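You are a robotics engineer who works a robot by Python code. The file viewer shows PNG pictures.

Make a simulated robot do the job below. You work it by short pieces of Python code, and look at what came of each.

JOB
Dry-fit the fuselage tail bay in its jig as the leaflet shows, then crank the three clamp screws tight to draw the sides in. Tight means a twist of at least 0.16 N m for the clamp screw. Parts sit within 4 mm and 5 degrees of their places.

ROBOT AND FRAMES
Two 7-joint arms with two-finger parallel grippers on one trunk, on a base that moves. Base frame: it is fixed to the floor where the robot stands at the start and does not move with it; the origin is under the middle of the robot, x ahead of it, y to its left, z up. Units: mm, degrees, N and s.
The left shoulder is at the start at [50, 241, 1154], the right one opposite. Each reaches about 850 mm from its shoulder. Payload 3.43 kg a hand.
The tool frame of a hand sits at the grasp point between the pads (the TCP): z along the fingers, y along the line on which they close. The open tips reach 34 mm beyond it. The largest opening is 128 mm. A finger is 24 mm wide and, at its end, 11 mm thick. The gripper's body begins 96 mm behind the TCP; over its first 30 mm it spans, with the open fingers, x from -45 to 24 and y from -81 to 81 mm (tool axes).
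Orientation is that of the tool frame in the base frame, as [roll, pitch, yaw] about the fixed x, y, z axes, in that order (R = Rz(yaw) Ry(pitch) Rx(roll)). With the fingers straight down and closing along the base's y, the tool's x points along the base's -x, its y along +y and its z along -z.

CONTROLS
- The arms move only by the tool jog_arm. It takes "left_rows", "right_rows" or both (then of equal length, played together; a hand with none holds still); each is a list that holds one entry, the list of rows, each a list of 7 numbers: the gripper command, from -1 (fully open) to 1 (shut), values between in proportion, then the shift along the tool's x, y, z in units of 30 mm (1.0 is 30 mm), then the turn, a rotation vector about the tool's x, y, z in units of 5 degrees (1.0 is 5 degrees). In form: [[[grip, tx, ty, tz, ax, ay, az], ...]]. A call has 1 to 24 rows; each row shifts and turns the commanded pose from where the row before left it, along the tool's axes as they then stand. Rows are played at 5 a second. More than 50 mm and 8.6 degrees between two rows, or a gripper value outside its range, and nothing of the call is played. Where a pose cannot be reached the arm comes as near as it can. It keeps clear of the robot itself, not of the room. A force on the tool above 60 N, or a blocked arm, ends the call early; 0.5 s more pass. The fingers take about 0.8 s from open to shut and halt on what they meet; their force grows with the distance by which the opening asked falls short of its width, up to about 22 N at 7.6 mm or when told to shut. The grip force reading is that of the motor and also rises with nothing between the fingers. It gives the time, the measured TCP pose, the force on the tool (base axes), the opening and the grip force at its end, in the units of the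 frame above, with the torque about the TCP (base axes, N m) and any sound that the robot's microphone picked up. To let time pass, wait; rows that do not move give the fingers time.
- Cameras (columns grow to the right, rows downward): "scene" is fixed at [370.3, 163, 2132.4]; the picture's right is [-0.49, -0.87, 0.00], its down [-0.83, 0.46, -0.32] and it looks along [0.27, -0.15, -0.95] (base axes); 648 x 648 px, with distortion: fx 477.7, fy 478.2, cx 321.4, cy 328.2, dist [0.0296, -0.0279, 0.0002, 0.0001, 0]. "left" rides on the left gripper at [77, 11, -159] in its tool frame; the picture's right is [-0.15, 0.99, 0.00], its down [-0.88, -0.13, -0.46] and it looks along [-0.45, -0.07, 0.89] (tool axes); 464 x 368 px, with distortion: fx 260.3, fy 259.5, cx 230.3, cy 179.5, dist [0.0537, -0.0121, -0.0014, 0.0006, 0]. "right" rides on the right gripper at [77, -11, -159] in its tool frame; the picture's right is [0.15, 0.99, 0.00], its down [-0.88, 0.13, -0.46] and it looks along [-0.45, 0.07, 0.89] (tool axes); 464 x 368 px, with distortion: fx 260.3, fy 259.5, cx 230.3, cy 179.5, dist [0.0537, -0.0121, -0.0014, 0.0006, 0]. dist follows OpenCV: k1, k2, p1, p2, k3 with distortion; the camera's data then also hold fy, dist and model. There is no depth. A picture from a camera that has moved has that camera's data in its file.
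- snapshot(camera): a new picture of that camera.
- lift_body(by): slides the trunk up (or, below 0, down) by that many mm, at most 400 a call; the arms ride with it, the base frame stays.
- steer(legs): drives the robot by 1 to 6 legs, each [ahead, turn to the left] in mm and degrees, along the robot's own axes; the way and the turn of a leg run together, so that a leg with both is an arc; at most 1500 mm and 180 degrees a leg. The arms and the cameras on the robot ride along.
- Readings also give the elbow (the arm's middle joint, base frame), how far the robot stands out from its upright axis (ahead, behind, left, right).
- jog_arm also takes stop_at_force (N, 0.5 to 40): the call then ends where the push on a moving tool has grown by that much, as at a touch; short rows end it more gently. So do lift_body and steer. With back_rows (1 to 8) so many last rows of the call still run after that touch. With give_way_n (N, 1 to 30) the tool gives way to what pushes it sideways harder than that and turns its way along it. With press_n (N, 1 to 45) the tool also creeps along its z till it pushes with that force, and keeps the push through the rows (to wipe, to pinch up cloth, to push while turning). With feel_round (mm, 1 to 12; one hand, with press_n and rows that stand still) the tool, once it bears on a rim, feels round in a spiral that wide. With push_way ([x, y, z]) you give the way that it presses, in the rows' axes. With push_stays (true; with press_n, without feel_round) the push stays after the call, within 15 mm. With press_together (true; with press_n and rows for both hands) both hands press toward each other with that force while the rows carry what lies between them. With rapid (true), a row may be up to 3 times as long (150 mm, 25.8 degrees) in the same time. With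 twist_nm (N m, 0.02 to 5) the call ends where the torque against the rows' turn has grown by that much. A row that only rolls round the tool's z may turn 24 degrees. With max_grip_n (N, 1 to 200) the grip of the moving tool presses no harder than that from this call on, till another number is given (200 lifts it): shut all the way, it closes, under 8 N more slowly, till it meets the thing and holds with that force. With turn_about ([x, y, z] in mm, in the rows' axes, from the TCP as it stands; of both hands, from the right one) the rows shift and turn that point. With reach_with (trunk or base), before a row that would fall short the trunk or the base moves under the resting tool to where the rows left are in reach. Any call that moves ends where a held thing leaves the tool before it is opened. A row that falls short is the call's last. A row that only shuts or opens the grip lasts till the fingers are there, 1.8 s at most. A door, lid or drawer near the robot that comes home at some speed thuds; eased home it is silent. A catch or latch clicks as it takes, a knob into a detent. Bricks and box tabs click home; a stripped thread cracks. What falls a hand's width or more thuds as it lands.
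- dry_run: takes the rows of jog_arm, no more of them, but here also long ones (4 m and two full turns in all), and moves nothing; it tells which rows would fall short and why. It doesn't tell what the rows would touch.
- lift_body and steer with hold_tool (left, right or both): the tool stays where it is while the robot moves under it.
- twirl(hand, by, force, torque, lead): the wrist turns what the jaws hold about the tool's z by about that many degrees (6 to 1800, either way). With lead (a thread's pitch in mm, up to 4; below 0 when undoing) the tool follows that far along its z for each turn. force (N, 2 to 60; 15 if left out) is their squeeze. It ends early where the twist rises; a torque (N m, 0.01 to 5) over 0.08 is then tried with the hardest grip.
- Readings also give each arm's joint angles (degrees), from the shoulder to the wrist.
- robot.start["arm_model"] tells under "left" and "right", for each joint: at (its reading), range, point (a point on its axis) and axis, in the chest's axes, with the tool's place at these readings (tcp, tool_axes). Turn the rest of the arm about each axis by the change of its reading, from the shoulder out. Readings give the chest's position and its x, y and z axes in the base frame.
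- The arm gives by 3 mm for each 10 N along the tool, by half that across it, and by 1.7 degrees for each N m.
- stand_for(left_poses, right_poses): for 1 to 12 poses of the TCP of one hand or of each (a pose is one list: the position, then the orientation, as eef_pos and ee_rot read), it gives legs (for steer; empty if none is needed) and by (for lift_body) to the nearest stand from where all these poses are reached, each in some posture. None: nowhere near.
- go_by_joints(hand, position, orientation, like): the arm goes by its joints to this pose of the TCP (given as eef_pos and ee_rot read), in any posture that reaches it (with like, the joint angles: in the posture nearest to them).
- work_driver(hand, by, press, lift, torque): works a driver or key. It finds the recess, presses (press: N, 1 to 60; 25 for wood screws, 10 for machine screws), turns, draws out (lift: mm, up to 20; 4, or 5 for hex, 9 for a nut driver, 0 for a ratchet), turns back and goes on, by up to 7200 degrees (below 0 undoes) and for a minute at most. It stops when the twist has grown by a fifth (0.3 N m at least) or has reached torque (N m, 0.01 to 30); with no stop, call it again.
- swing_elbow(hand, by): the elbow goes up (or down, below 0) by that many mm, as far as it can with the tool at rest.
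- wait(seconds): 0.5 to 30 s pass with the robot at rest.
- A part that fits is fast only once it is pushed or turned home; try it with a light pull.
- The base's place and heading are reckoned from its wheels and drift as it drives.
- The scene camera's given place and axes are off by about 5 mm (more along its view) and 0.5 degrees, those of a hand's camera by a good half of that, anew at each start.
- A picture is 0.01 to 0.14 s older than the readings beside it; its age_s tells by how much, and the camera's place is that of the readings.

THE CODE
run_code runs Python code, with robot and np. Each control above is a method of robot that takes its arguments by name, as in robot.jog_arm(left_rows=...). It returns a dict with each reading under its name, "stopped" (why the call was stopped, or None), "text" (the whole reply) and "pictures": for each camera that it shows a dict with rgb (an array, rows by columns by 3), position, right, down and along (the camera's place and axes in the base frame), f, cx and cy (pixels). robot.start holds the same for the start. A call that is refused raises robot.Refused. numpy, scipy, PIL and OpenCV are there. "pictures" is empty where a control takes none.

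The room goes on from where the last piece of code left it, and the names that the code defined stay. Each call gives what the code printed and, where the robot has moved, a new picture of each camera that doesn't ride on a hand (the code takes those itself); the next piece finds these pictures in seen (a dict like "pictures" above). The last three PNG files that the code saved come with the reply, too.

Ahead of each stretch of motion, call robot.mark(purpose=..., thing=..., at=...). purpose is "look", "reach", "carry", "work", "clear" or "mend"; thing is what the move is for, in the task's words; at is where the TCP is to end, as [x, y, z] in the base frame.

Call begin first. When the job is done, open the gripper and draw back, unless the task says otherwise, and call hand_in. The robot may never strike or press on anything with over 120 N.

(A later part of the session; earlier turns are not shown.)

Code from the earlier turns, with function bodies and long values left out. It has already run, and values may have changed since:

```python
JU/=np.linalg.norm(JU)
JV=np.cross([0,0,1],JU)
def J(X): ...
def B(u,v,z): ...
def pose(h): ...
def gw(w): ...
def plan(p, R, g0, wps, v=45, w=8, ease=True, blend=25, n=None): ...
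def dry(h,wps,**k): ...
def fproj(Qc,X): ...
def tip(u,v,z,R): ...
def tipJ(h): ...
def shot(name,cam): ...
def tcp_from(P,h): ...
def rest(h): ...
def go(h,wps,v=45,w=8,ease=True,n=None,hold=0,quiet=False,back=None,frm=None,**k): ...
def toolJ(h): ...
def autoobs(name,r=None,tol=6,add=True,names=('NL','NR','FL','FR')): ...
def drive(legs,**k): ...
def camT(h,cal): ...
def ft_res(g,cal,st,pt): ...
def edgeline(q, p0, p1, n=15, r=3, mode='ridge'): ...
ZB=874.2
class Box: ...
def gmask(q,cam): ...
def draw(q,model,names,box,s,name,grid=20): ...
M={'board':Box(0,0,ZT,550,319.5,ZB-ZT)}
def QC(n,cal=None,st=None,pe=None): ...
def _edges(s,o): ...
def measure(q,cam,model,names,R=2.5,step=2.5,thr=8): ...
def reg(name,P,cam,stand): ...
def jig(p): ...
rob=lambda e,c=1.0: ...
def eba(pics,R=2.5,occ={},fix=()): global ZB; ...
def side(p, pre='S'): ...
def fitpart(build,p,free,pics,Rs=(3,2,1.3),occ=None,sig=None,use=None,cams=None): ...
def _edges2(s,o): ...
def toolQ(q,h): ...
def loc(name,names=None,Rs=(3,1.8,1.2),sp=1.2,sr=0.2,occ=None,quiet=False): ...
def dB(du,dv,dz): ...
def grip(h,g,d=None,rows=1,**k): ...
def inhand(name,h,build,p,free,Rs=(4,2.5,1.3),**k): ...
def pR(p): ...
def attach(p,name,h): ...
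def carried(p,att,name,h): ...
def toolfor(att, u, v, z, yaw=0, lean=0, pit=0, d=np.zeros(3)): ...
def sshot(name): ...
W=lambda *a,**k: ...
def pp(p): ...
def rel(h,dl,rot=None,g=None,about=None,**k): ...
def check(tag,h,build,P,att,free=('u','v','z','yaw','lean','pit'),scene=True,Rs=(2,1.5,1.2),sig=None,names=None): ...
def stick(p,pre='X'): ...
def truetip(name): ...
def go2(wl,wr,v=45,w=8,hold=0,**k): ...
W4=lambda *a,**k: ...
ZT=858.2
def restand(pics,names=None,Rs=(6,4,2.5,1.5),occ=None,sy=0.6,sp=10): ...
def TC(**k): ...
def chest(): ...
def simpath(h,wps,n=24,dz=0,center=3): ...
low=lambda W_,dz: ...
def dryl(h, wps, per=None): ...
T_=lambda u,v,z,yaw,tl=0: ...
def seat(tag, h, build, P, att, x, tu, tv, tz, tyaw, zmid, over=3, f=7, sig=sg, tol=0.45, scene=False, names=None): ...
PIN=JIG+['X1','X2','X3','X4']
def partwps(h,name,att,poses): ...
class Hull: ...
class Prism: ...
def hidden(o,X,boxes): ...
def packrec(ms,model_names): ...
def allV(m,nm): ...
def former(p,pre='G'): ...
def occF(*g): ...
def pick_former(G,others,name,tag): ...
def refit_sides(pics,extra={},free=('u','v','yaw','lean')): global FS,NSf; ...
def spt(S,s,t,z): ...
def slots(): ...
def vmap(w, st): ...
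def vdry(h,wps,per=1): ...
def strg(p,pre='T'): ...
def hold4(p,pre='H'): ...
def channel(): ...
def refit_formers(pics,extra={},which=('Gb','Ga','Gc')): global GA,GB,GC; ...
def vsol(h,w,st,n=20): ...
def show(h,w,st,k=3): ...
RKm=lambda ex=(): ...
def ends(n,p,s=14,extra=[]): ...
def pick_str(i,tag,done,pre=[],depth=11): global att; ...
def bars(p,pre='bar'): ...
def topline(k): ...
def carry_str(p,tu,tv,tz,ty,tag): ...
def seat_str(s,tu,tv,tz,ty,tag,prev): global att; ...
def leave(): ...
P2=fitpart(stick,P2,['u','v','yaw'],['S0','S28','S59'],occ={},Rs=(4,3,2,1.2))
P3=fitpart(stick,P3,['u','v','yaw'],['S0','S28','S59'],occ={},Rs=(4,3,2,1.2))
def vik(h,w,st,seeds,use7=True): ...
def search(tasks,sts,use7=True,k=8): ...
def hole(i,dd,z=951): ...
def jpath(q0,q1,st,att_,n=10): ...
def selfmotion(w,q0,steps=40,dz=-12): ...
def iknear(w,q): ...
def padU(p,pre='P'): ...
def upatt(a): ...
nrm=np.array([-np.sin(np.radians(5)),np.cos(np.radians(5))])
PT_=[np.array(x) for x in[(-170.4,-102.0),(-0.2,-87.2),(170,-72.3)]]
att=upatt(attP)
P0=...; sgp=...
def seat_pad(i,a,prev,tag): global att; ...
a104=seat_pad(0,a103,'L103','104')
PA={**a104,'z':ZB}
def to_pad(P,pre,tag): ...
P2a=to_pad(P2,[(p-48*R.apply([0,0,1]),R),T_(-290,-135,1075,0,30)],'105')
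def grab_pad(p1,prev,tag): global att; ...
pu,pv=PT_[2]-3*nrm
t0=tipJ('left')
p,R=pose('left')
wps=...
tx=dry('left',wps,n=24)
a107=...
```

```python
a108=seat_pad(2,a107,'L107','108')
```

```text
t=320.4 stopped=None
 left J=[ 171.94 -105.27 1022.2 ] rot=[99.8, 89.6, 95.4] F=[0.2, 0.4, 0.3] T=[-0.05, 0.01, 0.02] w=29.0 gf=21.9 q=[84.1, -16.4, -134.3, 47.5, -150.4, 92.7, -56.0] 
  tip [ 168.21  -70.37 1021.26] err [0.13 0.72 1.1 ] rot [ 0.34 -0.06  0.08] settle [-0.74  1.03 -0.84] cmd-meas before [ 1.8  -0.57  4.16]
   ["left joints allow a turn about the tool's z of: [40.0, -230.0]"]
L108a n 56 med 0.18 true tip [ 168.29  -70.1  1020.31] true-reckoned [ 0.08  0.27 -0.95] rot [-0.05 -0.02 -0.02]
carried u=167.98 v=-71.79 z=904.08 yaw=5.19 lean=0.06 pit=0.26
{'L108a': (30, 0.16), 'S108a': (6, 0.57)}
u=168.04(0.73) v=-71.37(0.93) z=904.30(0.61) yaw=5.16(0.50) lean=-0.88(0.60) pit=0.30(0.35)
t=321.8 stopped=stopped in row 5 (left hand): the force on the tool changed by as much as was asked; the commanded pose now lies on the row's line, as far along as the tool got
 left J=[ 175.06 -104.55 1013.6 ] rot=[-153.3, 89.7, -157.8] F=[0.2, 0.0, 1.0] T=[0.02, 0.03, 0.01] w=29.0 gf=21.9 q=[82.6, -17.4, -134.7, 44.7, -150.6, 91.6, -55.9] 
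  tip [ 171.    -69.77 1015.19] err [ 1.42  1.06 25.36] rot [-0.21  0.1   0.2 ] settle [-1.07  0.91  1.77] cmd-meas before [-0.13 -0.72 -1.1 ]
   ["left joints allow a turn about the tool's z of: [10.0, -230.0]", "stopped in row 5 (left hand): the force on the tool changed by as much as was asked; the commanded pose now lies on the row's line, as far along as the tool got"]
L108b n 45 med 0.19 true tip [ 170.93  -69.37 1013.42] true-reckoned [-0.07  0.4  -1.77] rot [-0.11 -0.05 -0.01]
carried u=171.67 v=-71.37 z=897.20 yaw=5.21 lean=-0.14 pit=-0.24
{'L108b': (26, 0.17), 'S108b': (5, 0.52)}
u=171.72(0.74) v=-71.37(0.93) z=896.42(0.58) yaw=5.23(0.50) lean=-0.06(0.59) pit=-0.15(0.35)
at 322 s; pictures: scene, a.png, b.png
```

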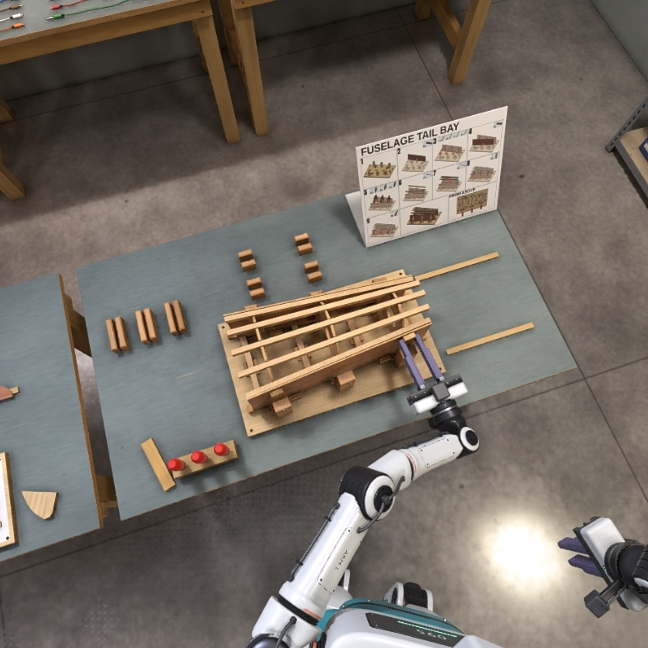

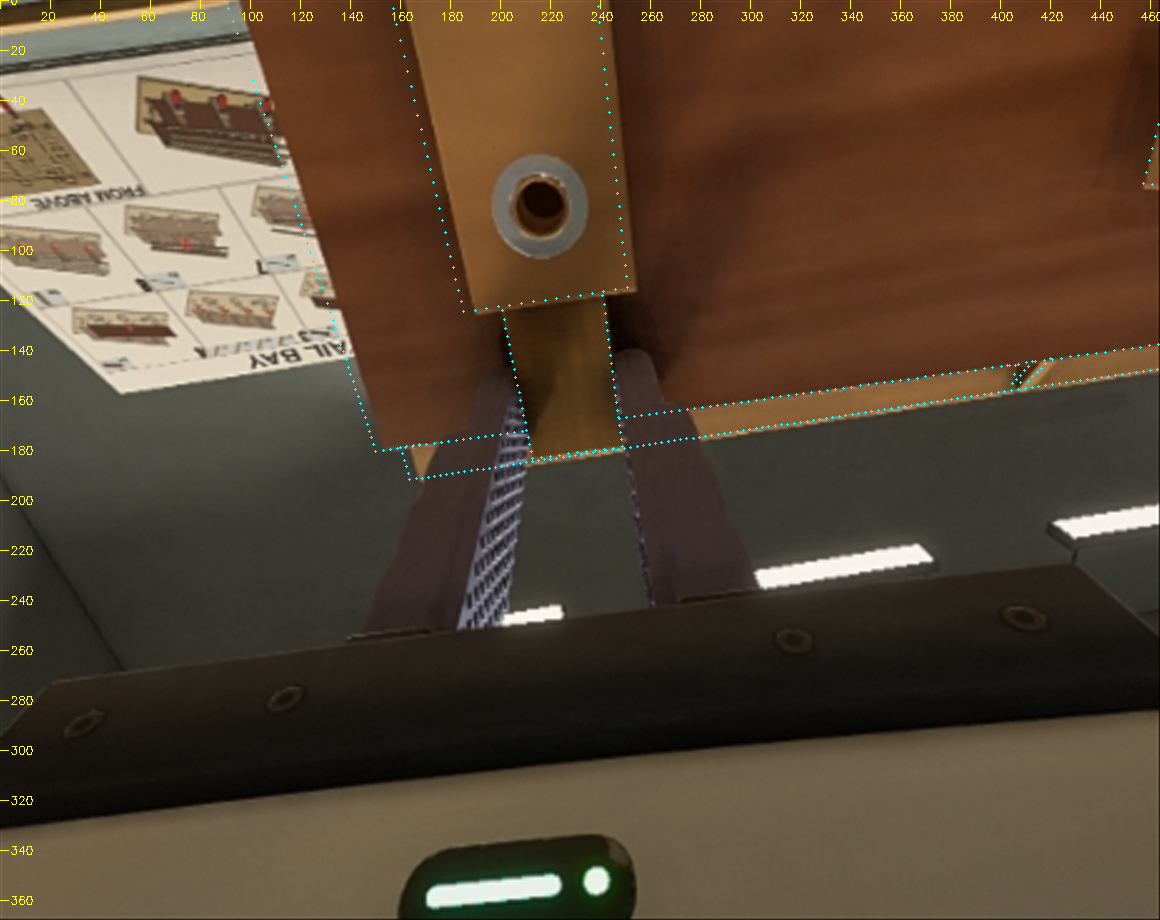

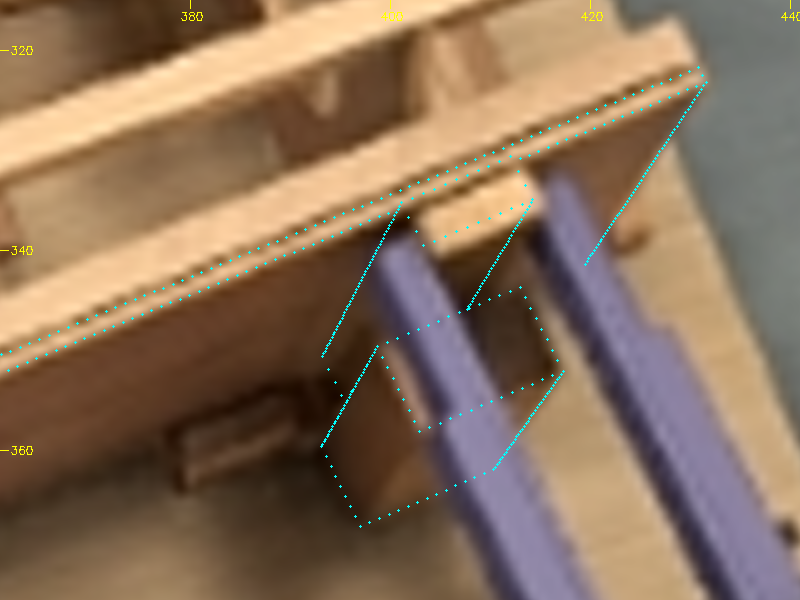

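```python
def check2(tag,build,P,att,h='left',Rs=(7,5,3,1.8,1.2)):
    n=h[0].upper()+tag;shot(n,h);sshot('S'+tag)
    p=carried(P,att,n,h);d_=loc(n,occ={**M,**build(p)},names=PIN+['Np','TN'],Rs=Rs,sp=2.5,sr=0.25);p=carried(P,att,n,h);print('carried',pp(p))
    p=fitpart(build,p,['u','v','z','yaw','lean','pit'],[n,'S'+tag],Rs=(2,1.5,1.2),sig=sgp);return p,d_
a109,d=check2('109',padU,a108,att)
draw(QC('L109'),{**M,**padU(a109)},list(M)+['P'],(0,0,464,368),2.5,'a.png')
c=fproj(QC('S109'),np.r_[PT_[2],950])[0].astype(int)
draw(QC('S109'),{**M,**padU(a109)},['P','n3','Np'],(c[0]-40,c[1]-30,c[0]+40,c[1]+30),10,'b.png')
```

```text
L109 n 85 med 0.08 true tip [ 173.76  -69.84 1013.2 ] true-reckoned [ 2.76 -0.07 -1.99] rot [-0.06 -0.05 -0.11]
carried u=174.50 v=-71.74 z=896.97 yaw=5.12 lean=-0.09 pit=-0.25
{'L109': (26, 0.19), 'S109': (10, 0.32)}
u=174.53(0.74) v=-71.78(0.92) z=896.11(0.45) yaw=5.14(0.50) lean=0.04(0.51) pit=-0.19(0.35)
at 322 s; pictures: a.png, b.png
```

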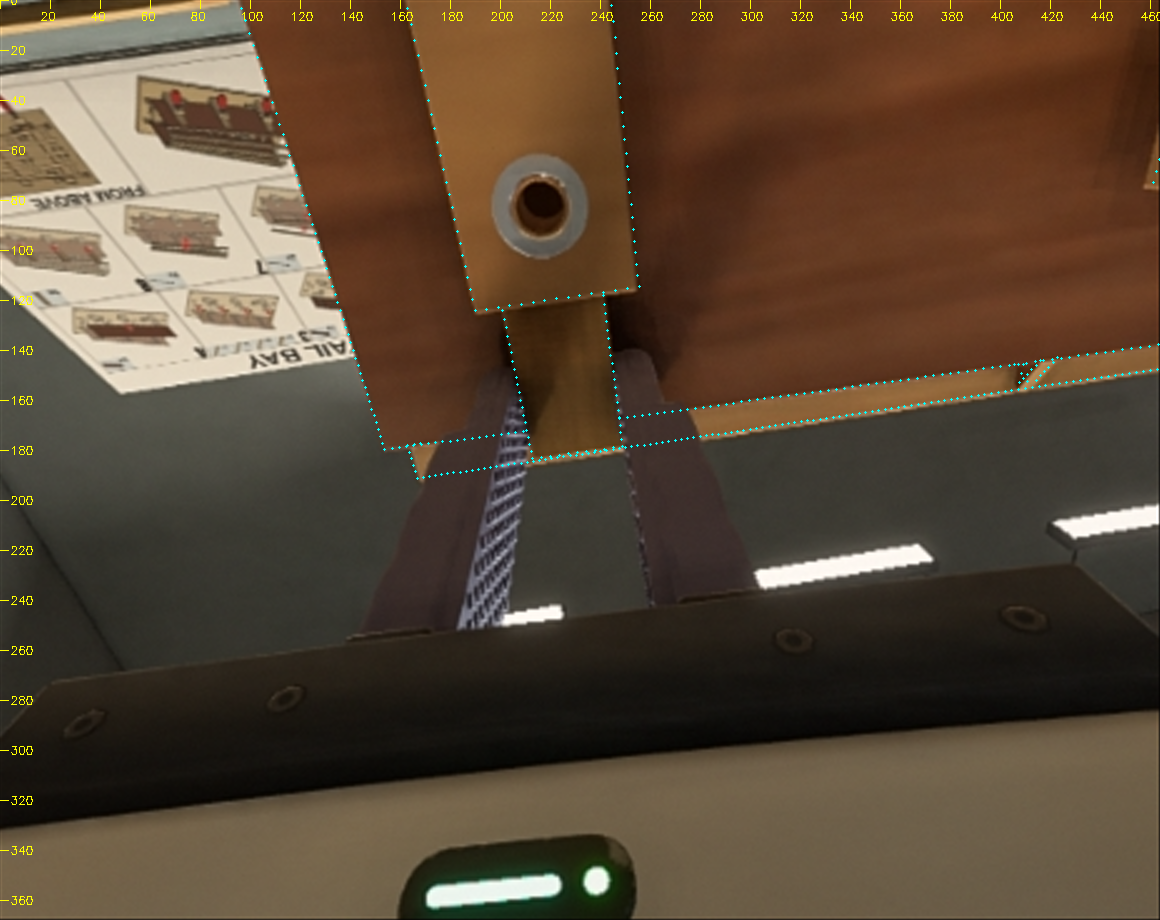

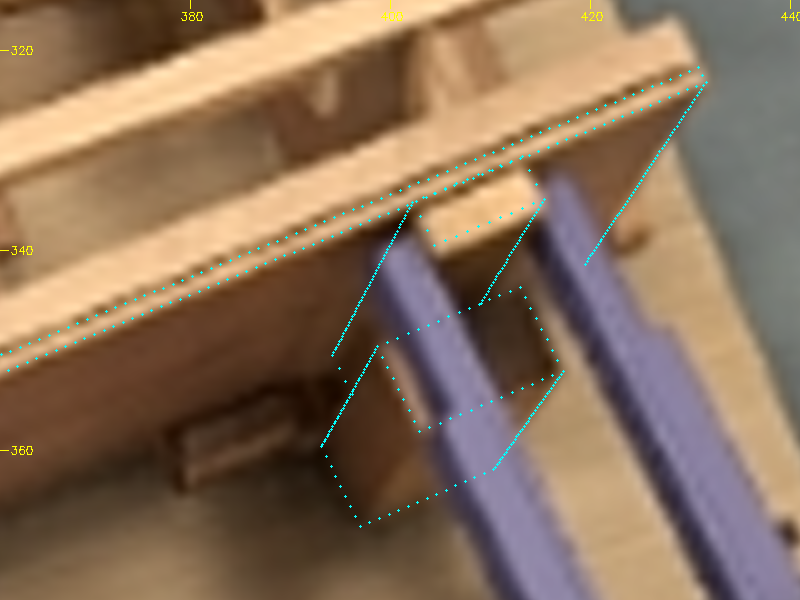

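```python
r=rel('left',[(-3.8,0.2,1.2),(-3.8,0.2,-25)],v=3,ease=False,stop_at_force=4)
a110,d=check2('110',padU,a109,att)
draw(QC('L110'),{**M,**padU(a110)},list(M)+['P'],(0,0,464,368),2.5,'a.png')
draw(QC('S110'),{**M,**padU(a110)},['P','n3','Np'],(c[0]-40,c[1]-30,c[0]+40,c[1]+30),10,'b.png')
```

```text
t=323.3 stopped=stopped in row 5 (left hand): the force on the tool changed by as much as was asked; the commanded pose now lies on the row's line, as far along as the tool got
 left J=[ 171.44 -105.36 1013.5 ] rot=[-102.1, 89.6, -106.5] F=[-0.5, -1.0, 0.4] T=[-0.03, 0.01, 0.02] w=29.0 gf=22.4 q=[83.0, -16.8, -134.8, 46.4, -150.7, 92.5, -55.0] 
  tip [ 169.16  -71.43 1014.66] err [ 1.97 -1.86 24.35] rot [-0.1  -0.18  0.02] settle [0.72 0.05 1.22] cmd-meas before [0. 0. 0.]
   ["left joints allow a turn about the tool's z of: [30.0, -230.0]", "stopped in row 5 (left hand): the force on the tool changed by as much as was asked; the commanded pose now lies on the row's line, as far along as the tool got"]
L110 n 87 med 0.08 true tip [ 169.82  -71.59 1012.92] true-reckoned [ 0.66 -0.16 -1.74] rot [-0.06 -0.14 -0.08]
carried u=170.88 v=-73.08 z=896.69 yaw=5.16 lean=0.09 pit=-0.42
{'L110': (26, 0.07), 'S110': (10, 0.37)}
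u=171.00(0.73) v=-73.03(0.92) z=896.23(0.47) yaw=5.15(0.49) lean=-0.03(0.53) pit=-0.39(0.35)
at 323 s; pictures: scene, a.png, b.png
```

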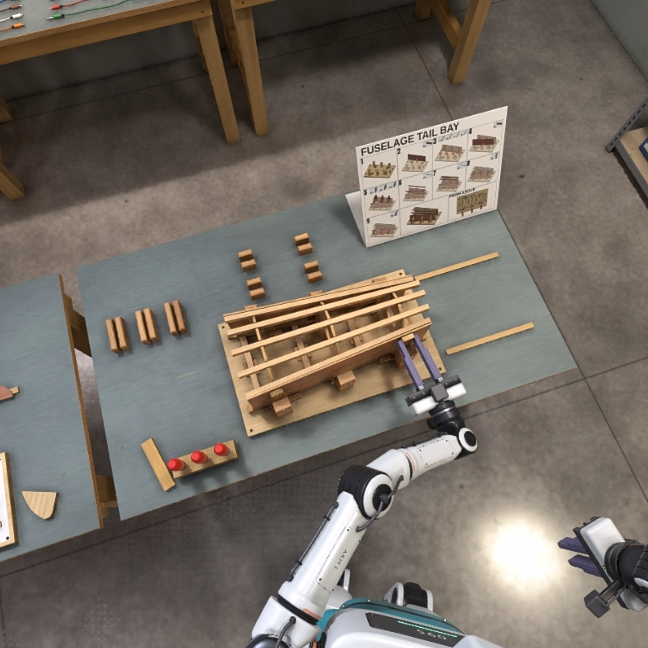

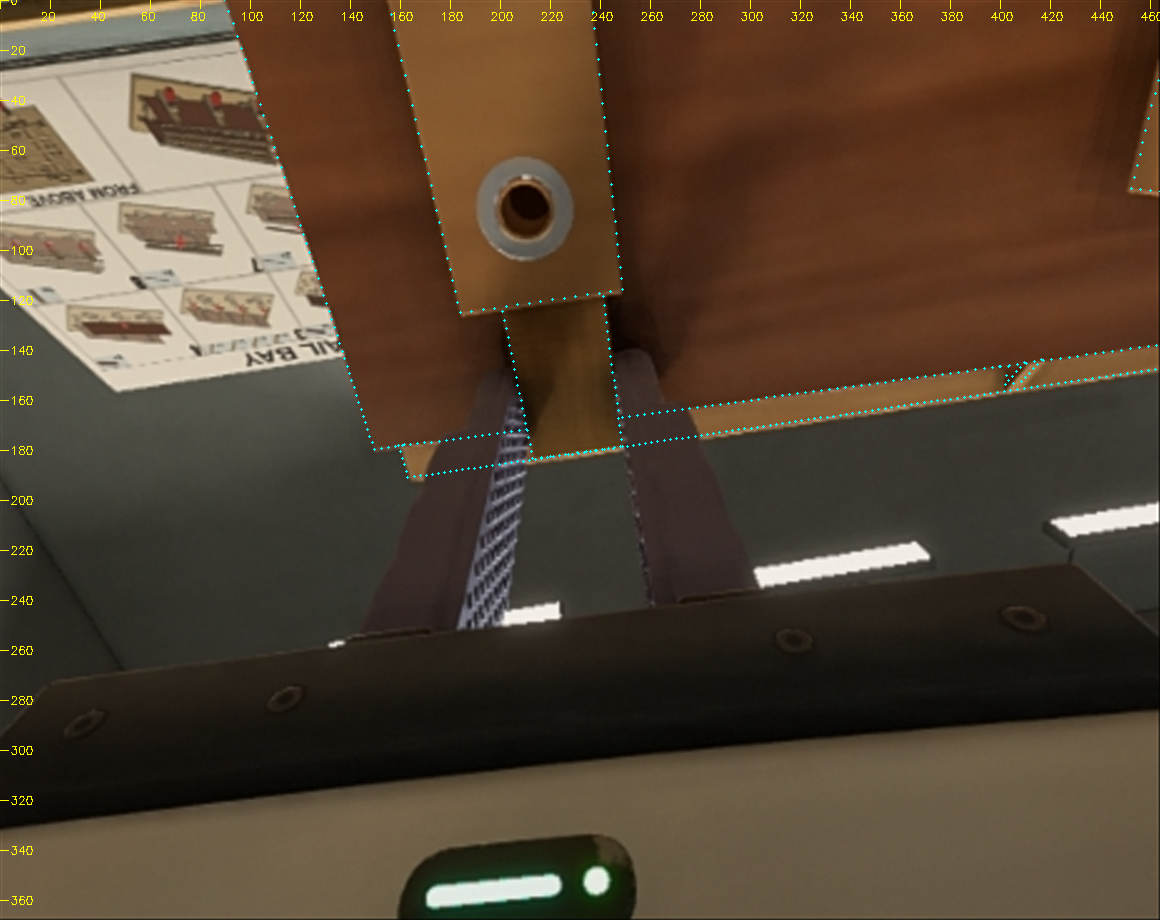

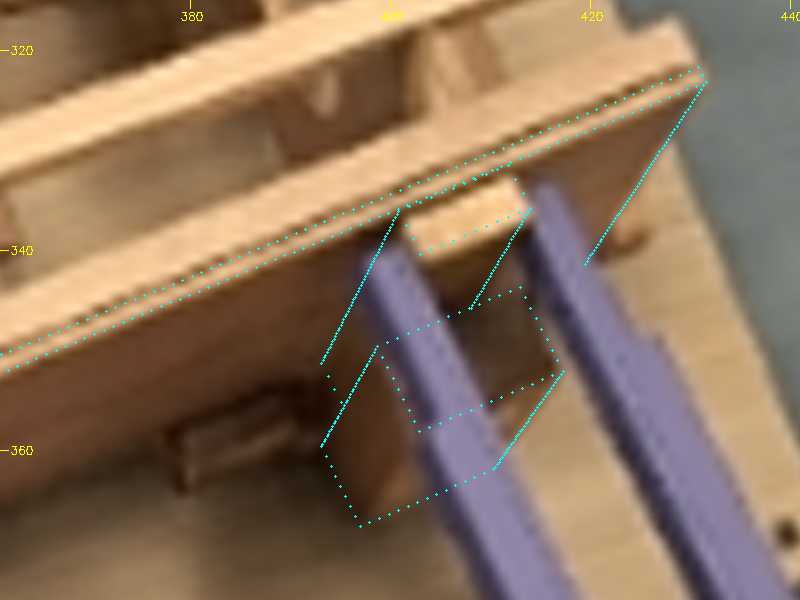

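```python
r=rel('left',[(-0.7,2.6,1.5),(-0.7,2.6,-25)],v=2.6,ease=False,stop_at_force=5)
a111,d=check2('111',padU,a110,att)
draw(QC('S111'),{**M,**padU(a111)},['P','n3','Np'],(c[0]-40,c[1]-30,c[0]+40,c[1]+30),10,'b.png')
```

```text
t=326.3 stopped=stopped in row 12 (left hand): the force on the tool changed by as much as was asked; the commanded pose now lies on the row's line, as far along as the tool got
 left J=[ 169.54 -101.82  994.5 ] rot=[-53.4, 89.8, -57.9] F=[-1.0, 0.6, 2.1] T=[0.02, -0.06, 0.01] w=29.0 gf=21.9 q=[79.6, -17.7, -136.3, 41.9, -151.6, 90.5, -54.4] 
  tip [166.44 -67.5  993.86] err [-2.03  1.33  4.05] rot [ 0.01 -0.27 -0.02] settle [-0.1   0.45 -0.73] cmd-meas before [0. 0. 0.]
   ["left joints allow a turn about the tool's z of: [0.0, -230.0]", "stopped in row 12 (left hand): the force on the tool changed by as much as was asked; the commanded pose now lies on the row's line, as far along as the tool got"]
L111 n 102 med 0.14 true tip [167.73 -69.08 993.46] true-reckoned [ 1.29 -1.58 -0.4 ] rot [-0.08  0.02 -0.11]
carried u=168.36 v=-70.09 z=877.22 yaw=5.12 lean=0.35 pit=-0.23
{'L111': (25, 0.16), 'S111': (7, 0.17)}
u=168.48(0.74) v=-70.04(0.92) z=876.33(0.53) yaw=5.10(0.50) lean=0.32(0.56) pit=-0.19(0.35)
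at 326 s; pictures: scene, b.png
```

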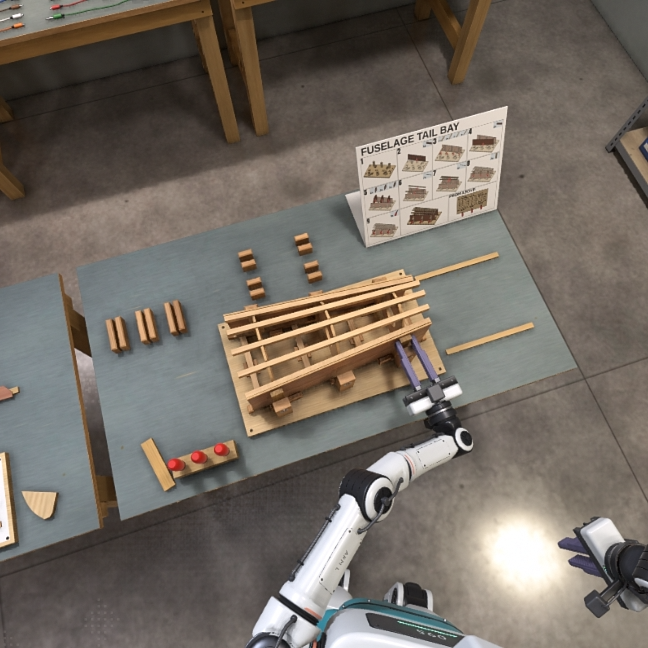

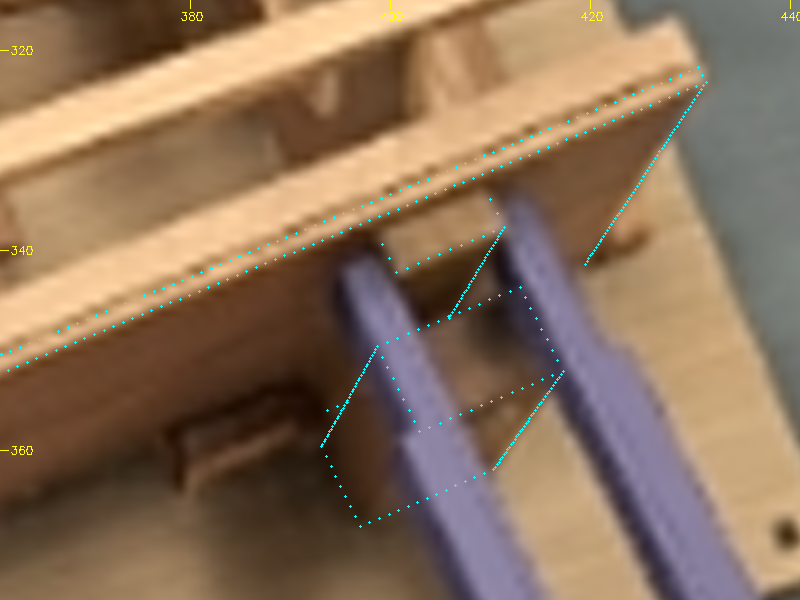

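```python
PC={**a111,'z':ZB,'v':-71.3};M.update(padU(PC,'P3'))
robot.mark(purpose='clear',thing='second pad',at=list(T_(172,-135,1010,5,88)[0]))
grip('left',gw(44))
p,R=pose('left')
P3a=to_pad(P3,[(p-62*R.apply([0,0,1])+[0,0,14],R),T_(-100,-175,1070,8,50),T_(-380,-130,1060,12,12)],'112')
```

```text
t=327.0 stopped=None
 left J=[ 169.49 -102.13  994.6 ] rot=[-173.7, 89.7, -178.2] F=[0.1, 0.4, -0.3] T=[0.03, 0.03, 0.01] w=44.0 gf=0.0 q=[79.8, -17.6, -136.1, 42.4, -151.3, 90.5, -54.6] tip [166.54 -68.26 994.42]
every row is in reach
t=332.5 stopped=None
 left J=[-518.06 -105.95  917.  ] rot=[-179.9, 0.1, -174.9] F=[-0.3, -0.1, -0.6] T=[0.01, 0.01, -0.02] w=47.9 gf=0.1 q=[109.5, 92.5, -122.1, 73.4, -87.1, 77.6, -153.7] 
  tip [-519.52 -105.78  881.87] err [ 2.31  0.13 -3.13] rot [ 0.    0.02 -0.29] settle [-1.46  0.18 -1.13] cmd-meas before [-0.2  -1.11 -0.38]
   ["left joints allow a turn about the tool's z of: [10.0, -320.0]"]
L112 []
no edges
{'L112': (122, 0.18)}
u=-510.66(0.11) v=-153.56(0.43) yaw=104.72(0.12) z=858.29(0.75)
at 333 s; pictures: scene, a.png
```

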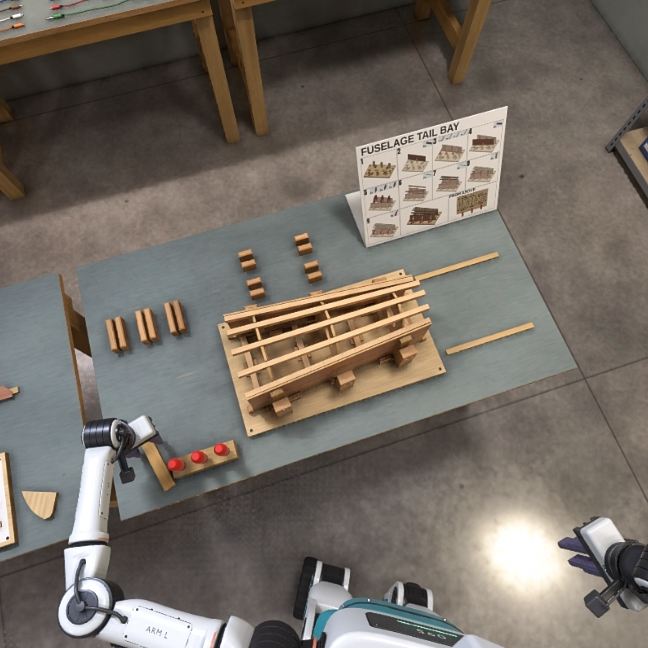

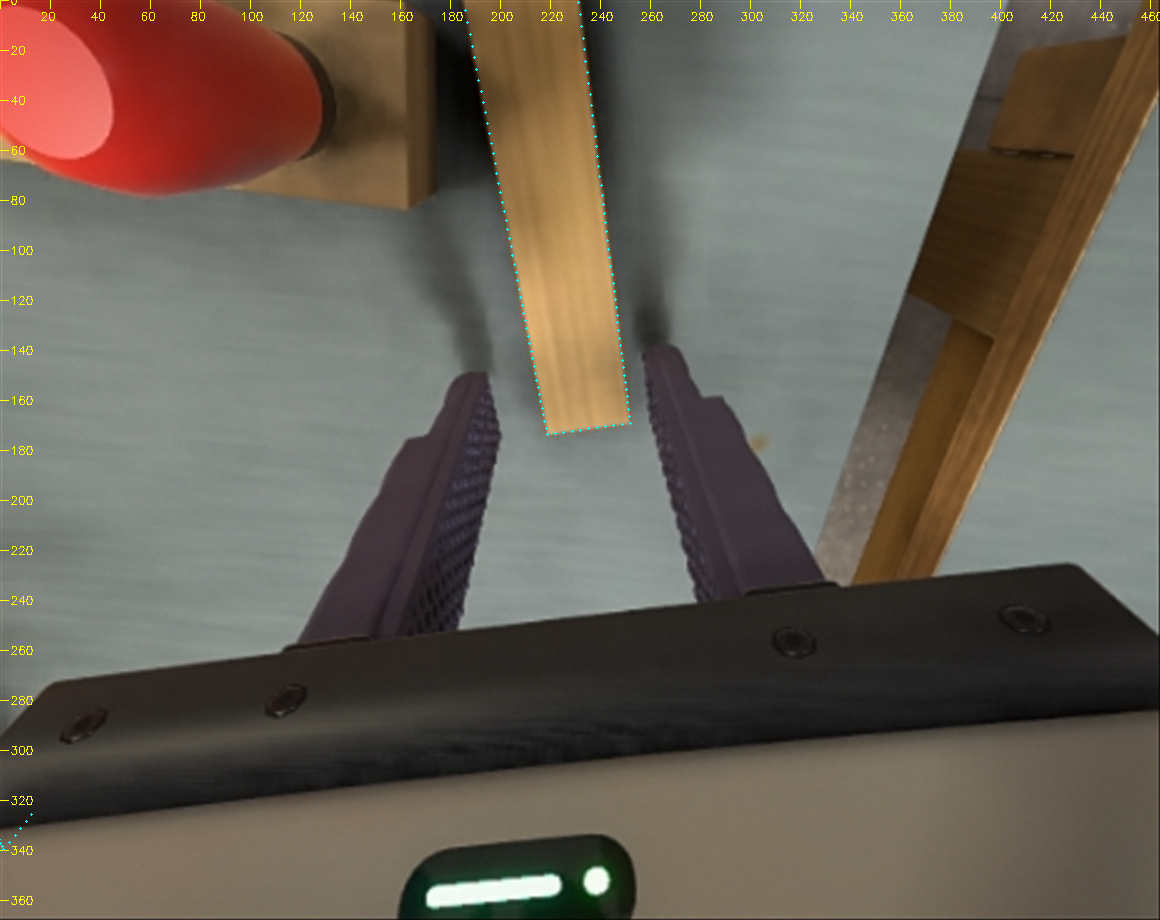

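```python
P3b=grab_pad(P3a,'L112','113')
d=np.zeros(3);pu,pv=PT_[1]-3*nrm;t0=tipJ('left')
wps=[T_(t0[0]-2,t0[1],900,14.8,0),T_(t0[0],t0[1]+4,1020,14.8,0),T_(-420,-105,1085,12,14),T_(-300,-140,1112,9,30),T_(-130,-160,1122,6,60),W(pu-25,pv-40,996,5,0),W(pu,pv-1,988,5)]
p,R=pose('left')
for pp_,RR,_ in plan(p,R,1,wps,v=42,w=7):
    tR=np.array([JU,JV,[0,0,1]])@RR.as_matrix();c=J(pp_)+tR@att[0];print((J(pp_)+34*tR[:,2]).round(),c.round())
print(dry('left',wps,n=24))
```

```text
[ -4.14   1.69 -20.62]
t=333.9 stopped=None
 left J=[-524.9  -105.06  895.2 ] rot=[-179.9, 0.1, -174.9] F=[0.1, 0.3, 0.3] T=[0.02, 0.0, 0.01] w=42.2 gf=0.1 q=[106.7, 91.2, -124.3, 71.1, -84.4, 73.0, -155.4] 
  tip [-524.61 -104.83  861.42] err [-0.98 -0.81  0.17] rot [-0.07 -0.11  0.06] settle [0.27 0.17 0.22] cmd-meas before [-2.31 -0.13  3.13]
   ["left joints allow a turn about the tool's z of: [10.0, -320.0]"]
t=335.0 stopped=None
 left J=[-524.9  -105.06  895.4 ] rot=[-179.9, 0.2, -174.9] F=[-0.2, -0.1, 0.1] T=[-0.01, -0.03, -0.06] w=29.1 gf=22.3 q=[106.7, 91.2, -124.3, 71.1, -84.5, 73.0, -155.4] tip [-524.87 -104.93  861.4 ]
L113 []
no edges
{'L113': (101, 0.17)}
u=-511.16(0.11) v=-154.44(0.46) yaw=105.18(0.14) z=859.78(0.68)
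(array([51.38, -0.62, 35.7 ]), array([[-1.  ,  0.01, -0.  ],
       [ 0.01,  1.  , -0.  ],
       [ 0.  , -0.  , -1.  ]]))
[-526. -105.  884.] [-495. -219.  888.]
[-526. -104.  925.] [-495. -218.  929.]
[-526. -103.  966.] [-494. -217.  971.]
[-525. -101. 1007.] [-493. -216. 1012.]
[-501. -102. 1035.] [-471. -216. 1032.]
[-466. -103. 1056.] [-438. -218. 1044.]
[-432. -105. 1078.] [-406. -218. 1056.]
[-395. -112. 1090.] [-371. -224. 1059.]
[-357. -123. 1099.] [-336. -232. 1058.]
[-320. -134. 1107.] [-300. -240. 1057.]
[-281. -142. 1113.] [-265. -242. 1051.]
[-243. -146. 1115.] [-228. -238. 1042.]
[-204. -150. 1117.] [-192. -234. 1033.]
[-165. -155. 1119.] [-155. -228. 1026.]
[-128. -159. 1122.] [-120. -221. 1021.]
[-104. -151. 1120.] [ -98. -200. 1012.]
[ -80. -143. 1118.] [ -76. -179. 1005.]
[ -57. -135. 1117.] [ -54. -158. 1000.]
[ -33. -128. 1115.] [ -32. -137.  997.]
[ -10. -102. 1110.] [ -10. -107.  991.]
[  -0.  -87. 1107.] [  0. -91. 988.]
every row is in reach
at 335 s; pictures: scene, a.png
```

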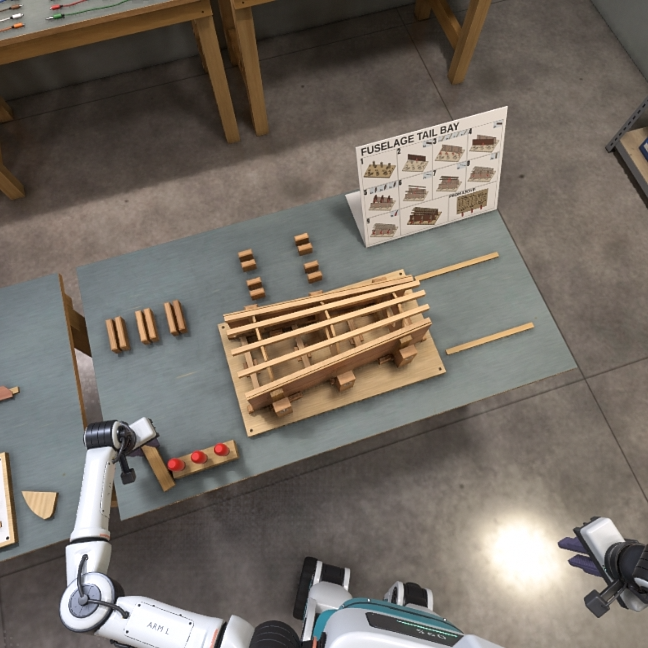

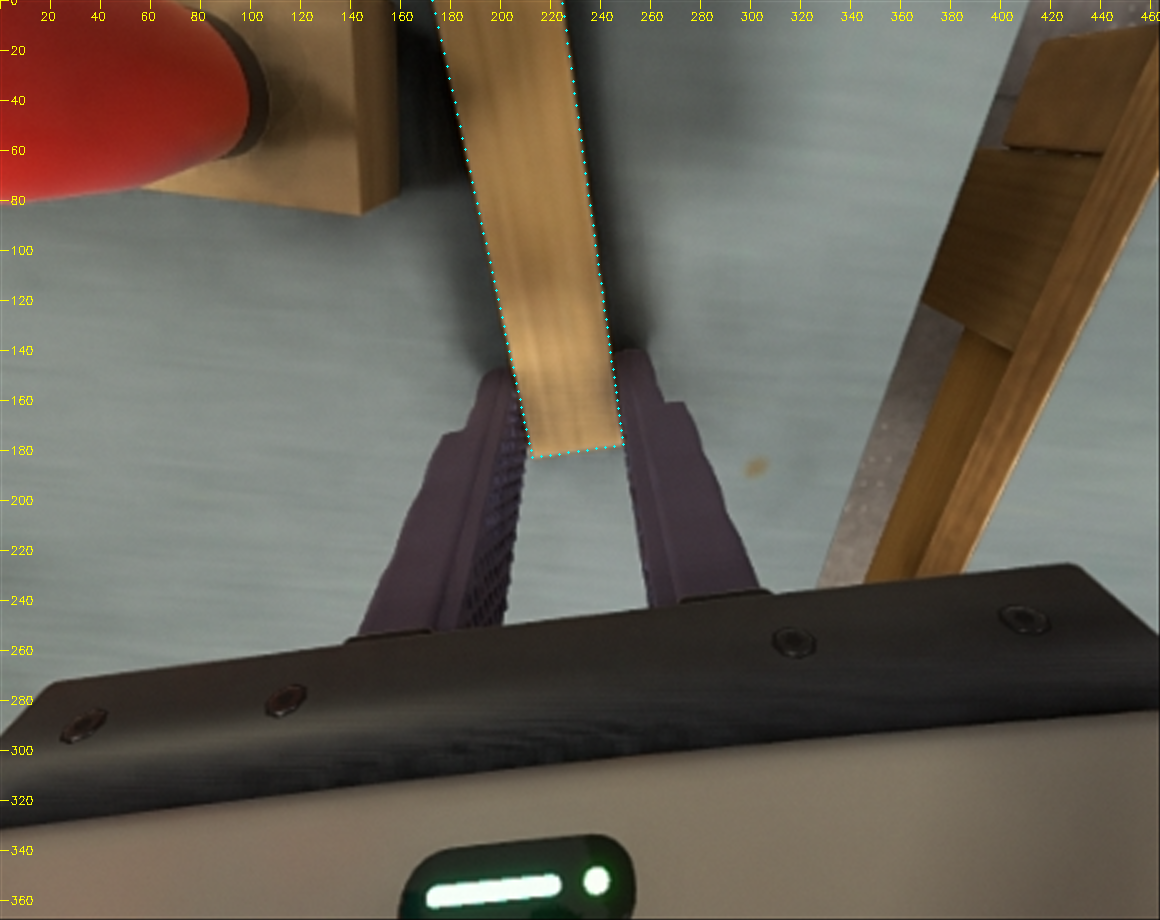

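```python
robot.mark(purpose='carry',thing='third pad',at=list(W(*PT_[1],ZB,5)[0]))
go('left',wps,v=40,w=7)
a114,d=check2('114',padU,P0,att)
draw(QC('L114'),{**M,**padU(a114)},list(M)+['P'],(0,0,464,368),2.5,'a.png')
c=fproj(QC('S114'),np.r_[PT_[1],1030])[0].astype(int)
draw(QC('S114'),{**M,**padU(a114)},['P','n2','Np'],(c[0]-50,c[1]-40,c[0]+50,c[1]+40),10,'b.png')
```

```text
t=340.0 stopped=None
 left J=[   2.43 -120.48 1108.7 ] rot=[112.2, 89.3, 107.5] F=[-1.9, 0.0, 0.4] T=[0.03, 0.22, 0.0] w=29.0 gf=22.3 q=[112.8, 7.9, -140.0, 106.7, -143.5, 107.0, -38.4] 
  tip [  -2.15  -86.82 1108.04] err [-1.85  0.29  1.78] rot [ 0.03  0.46 -0.06] settle [-1.7  -0.22 -0.47] cmd-meas before [ 1.02  0.88 -0.34]
   ["left joints allow a turn about the tool's z of: [140.0, -220.0]"]
L114 n 89 med 0.44 true tip [  -1.89  -86.68 1105.65] true-reckoned [ 0.26  0.14 -2.38] rot [-0.14  0.19 -0.  ]
carried u=-1.78 v=-92.00 z=987.18 yaw=4.94 lean=-0.59 pit=0.19
{'L114': (75, 0.22), 'S114': (12, 0.17)}
u=-2.76(0.42) v=-92.04(0.91) z=985.81(0.34) yaw=4.94(0.49) lean=-0.52(0.45) pit=0.57(0.29)
at 340 s; pictures: scene, a.png, b.png
```

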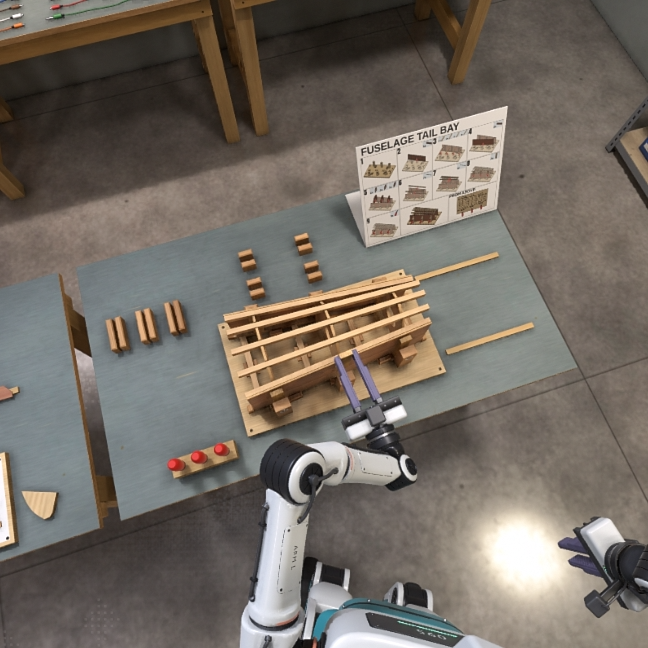

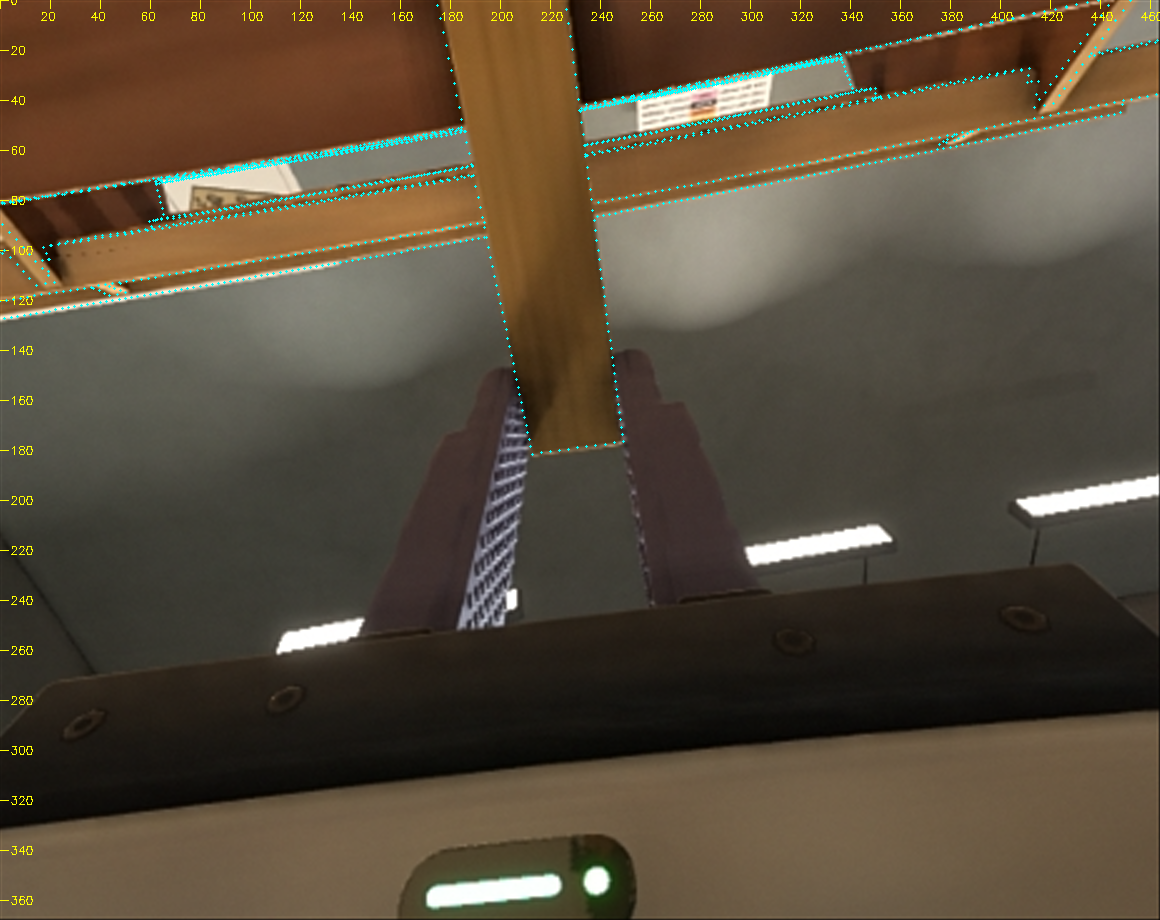

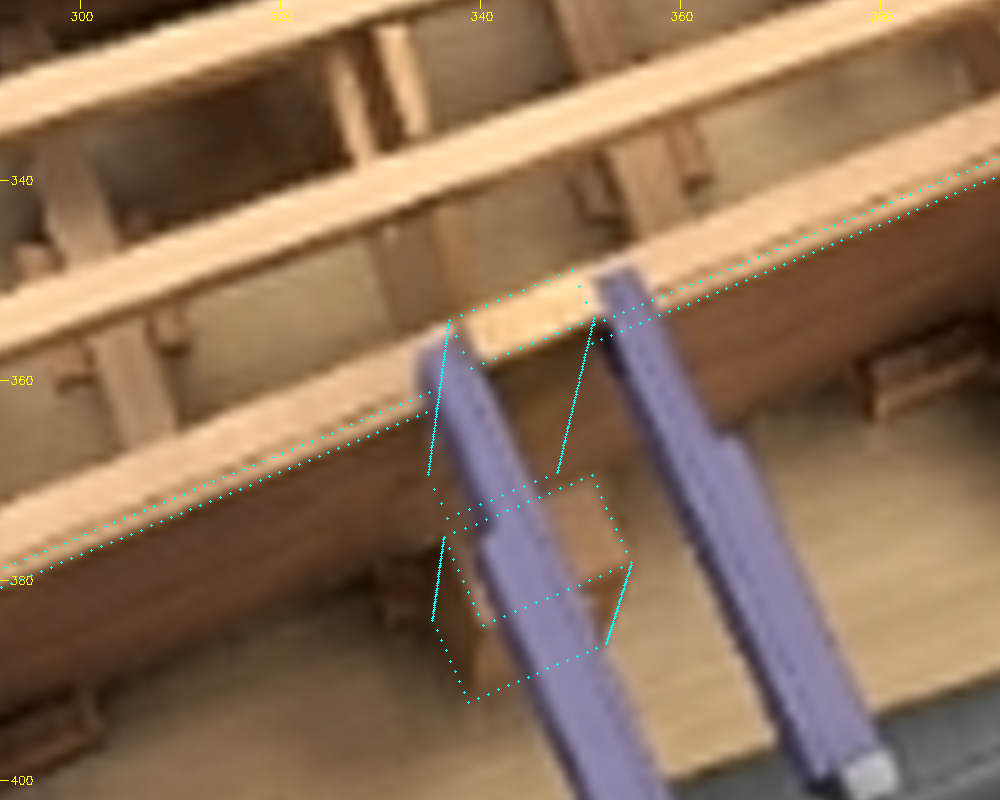

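```python
for k in range(4):
    r=robot.snapshot(camera='left');print({k:v for k,v in r.items() if k in('left_wrist_force','left_ft_torque','t')})
loc('L114',occ={**M,**padU(a114)},names=PIN+['Np','TN','Ga','Gb','Gc','TB'],Rs=(5,3,1.8,1.2),sp=2.5,sr=.25)
a114=fitpart(padU,carried(P0,att,'L114','left'),['u','v','z','yaw','lean','pit'],['L114','S114'],Rs=(2,1.5,1.2),sig={**sgp,'lean':3})
draw(QC('L114'),{**M,**padU(a114)},list(M)+['P'],(0,0,464,200),3,'a.png')
draw(QC('S114'),{**M,**padU(a114)},['P','n2','Np'],(c[0]-50,c[1]-40,c[0]+50,c[1]+40),10,'b.png')
```

```text
{}
{}
{}
{}
L114 n 464 med 0.42 true tip [   0.04  -86.46 1105.85] true-reckoned [ 2.19  0.37 -2.18] rot [-0.31  0.08 -0.08]
{'L114': (75, 0.22), 'S114': (14, 0.21)}
u=-0.65(0.41) v=-92.12(0.98) z=986.00(0.34) yaw=4.86(0.49) lean=-0.65(0.50) pit=0.51(0.28)
at 340 s; pictures: a.png, b.png
```

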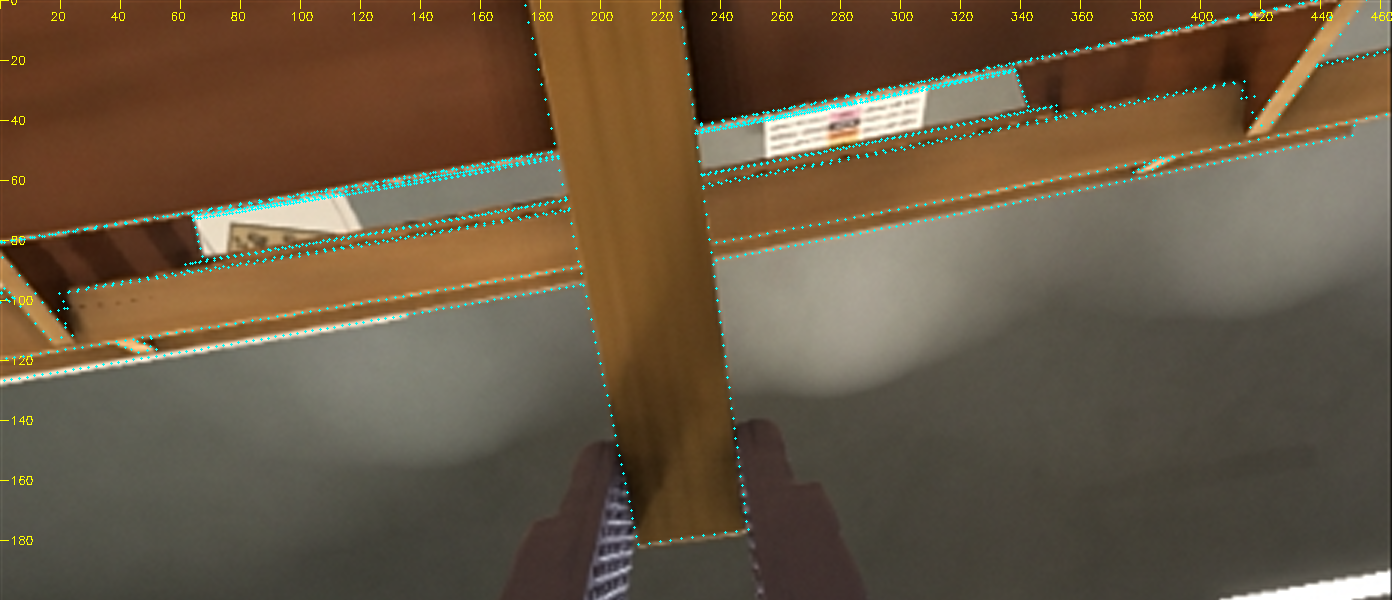

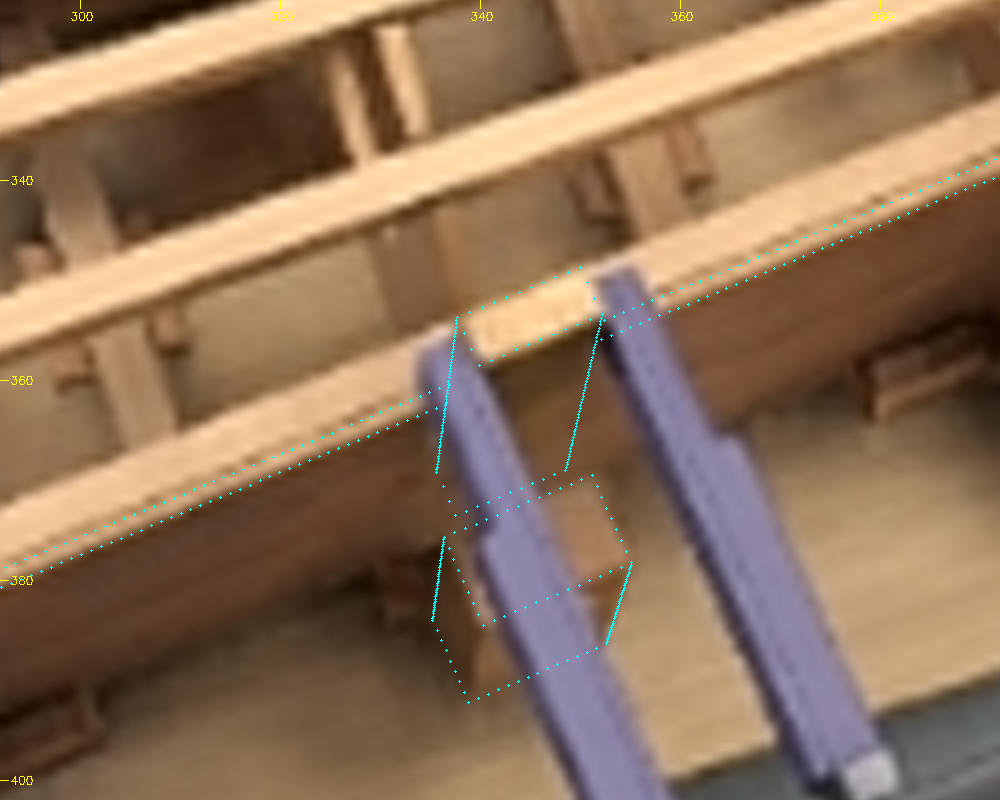

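```python
att=attach(a114,'L114','left');P=PT_[1]
wps=partwps('left','L114',att,[(*(P-2*nrm),979,5),(*(P-0.3*nrm),903,5)])
r=go('left',wps,v=5,ease=False,stop_at_force=3)
a115,d=check2('115',padU,a114,att)
draw(QC('L115'),{**M,**padU(a115)},list(M)+['P'],(0,0,464,368),2.5,'a.png')
c=fproj(QC('S115'),np.r_[PT_[1],970])[0].astype(int)
draw(QC('S115'),{**M,**padU(a115)},['P','n2','Np'],(c[0]-40,c[1]-30,c[0]+40,c[1]+30),10,'b.png')
```

```text
t=343.8 stopped=None
 left J=[   0.52 -117.55 1025.3 ] rot=[-18.4, 89.4, -22.6] F=[-1.9, -0.3, -0.1] T=[-0.03, 0.26, -0.01] w=29.0 gf=22.0 q=[100.2, 3.7, -144.7, 97.3, -147.3, 107.7, -31.6] 
  tip [  -0.96  -82.17 1025.93] err [1.77 1.48 0.72] rot [-0.26 -0.18  0.17] settle [1.59 1.52 0.33] cmd-meas before [ 1.85 -0.29 -1.78]
   ["left joints allow a turn about the tool's z of: [140.0, -210.0]"]
L115 n 73 med 0.10 true tip [   0.82  -83.29 1024.47] true-reckoned [ 1.78 -1.12 -1.46] rot [ 0.03 -0.04 -0.07]
carried u=1.82 v=-86.37 z=904.53 yaw=5.18 lean=0.51 pit=-0.39
{'L115': (27, 0.16), 'S115': (13, 0.2)}
u=1.96(0.73) v=-86.25(0.92) z=904.66(0.39) yaw=5.20(0.49) lean=0.31(0.47) pit=-0.30(0.34)
at 344 s; pictures: scene, a.png, b.png
```

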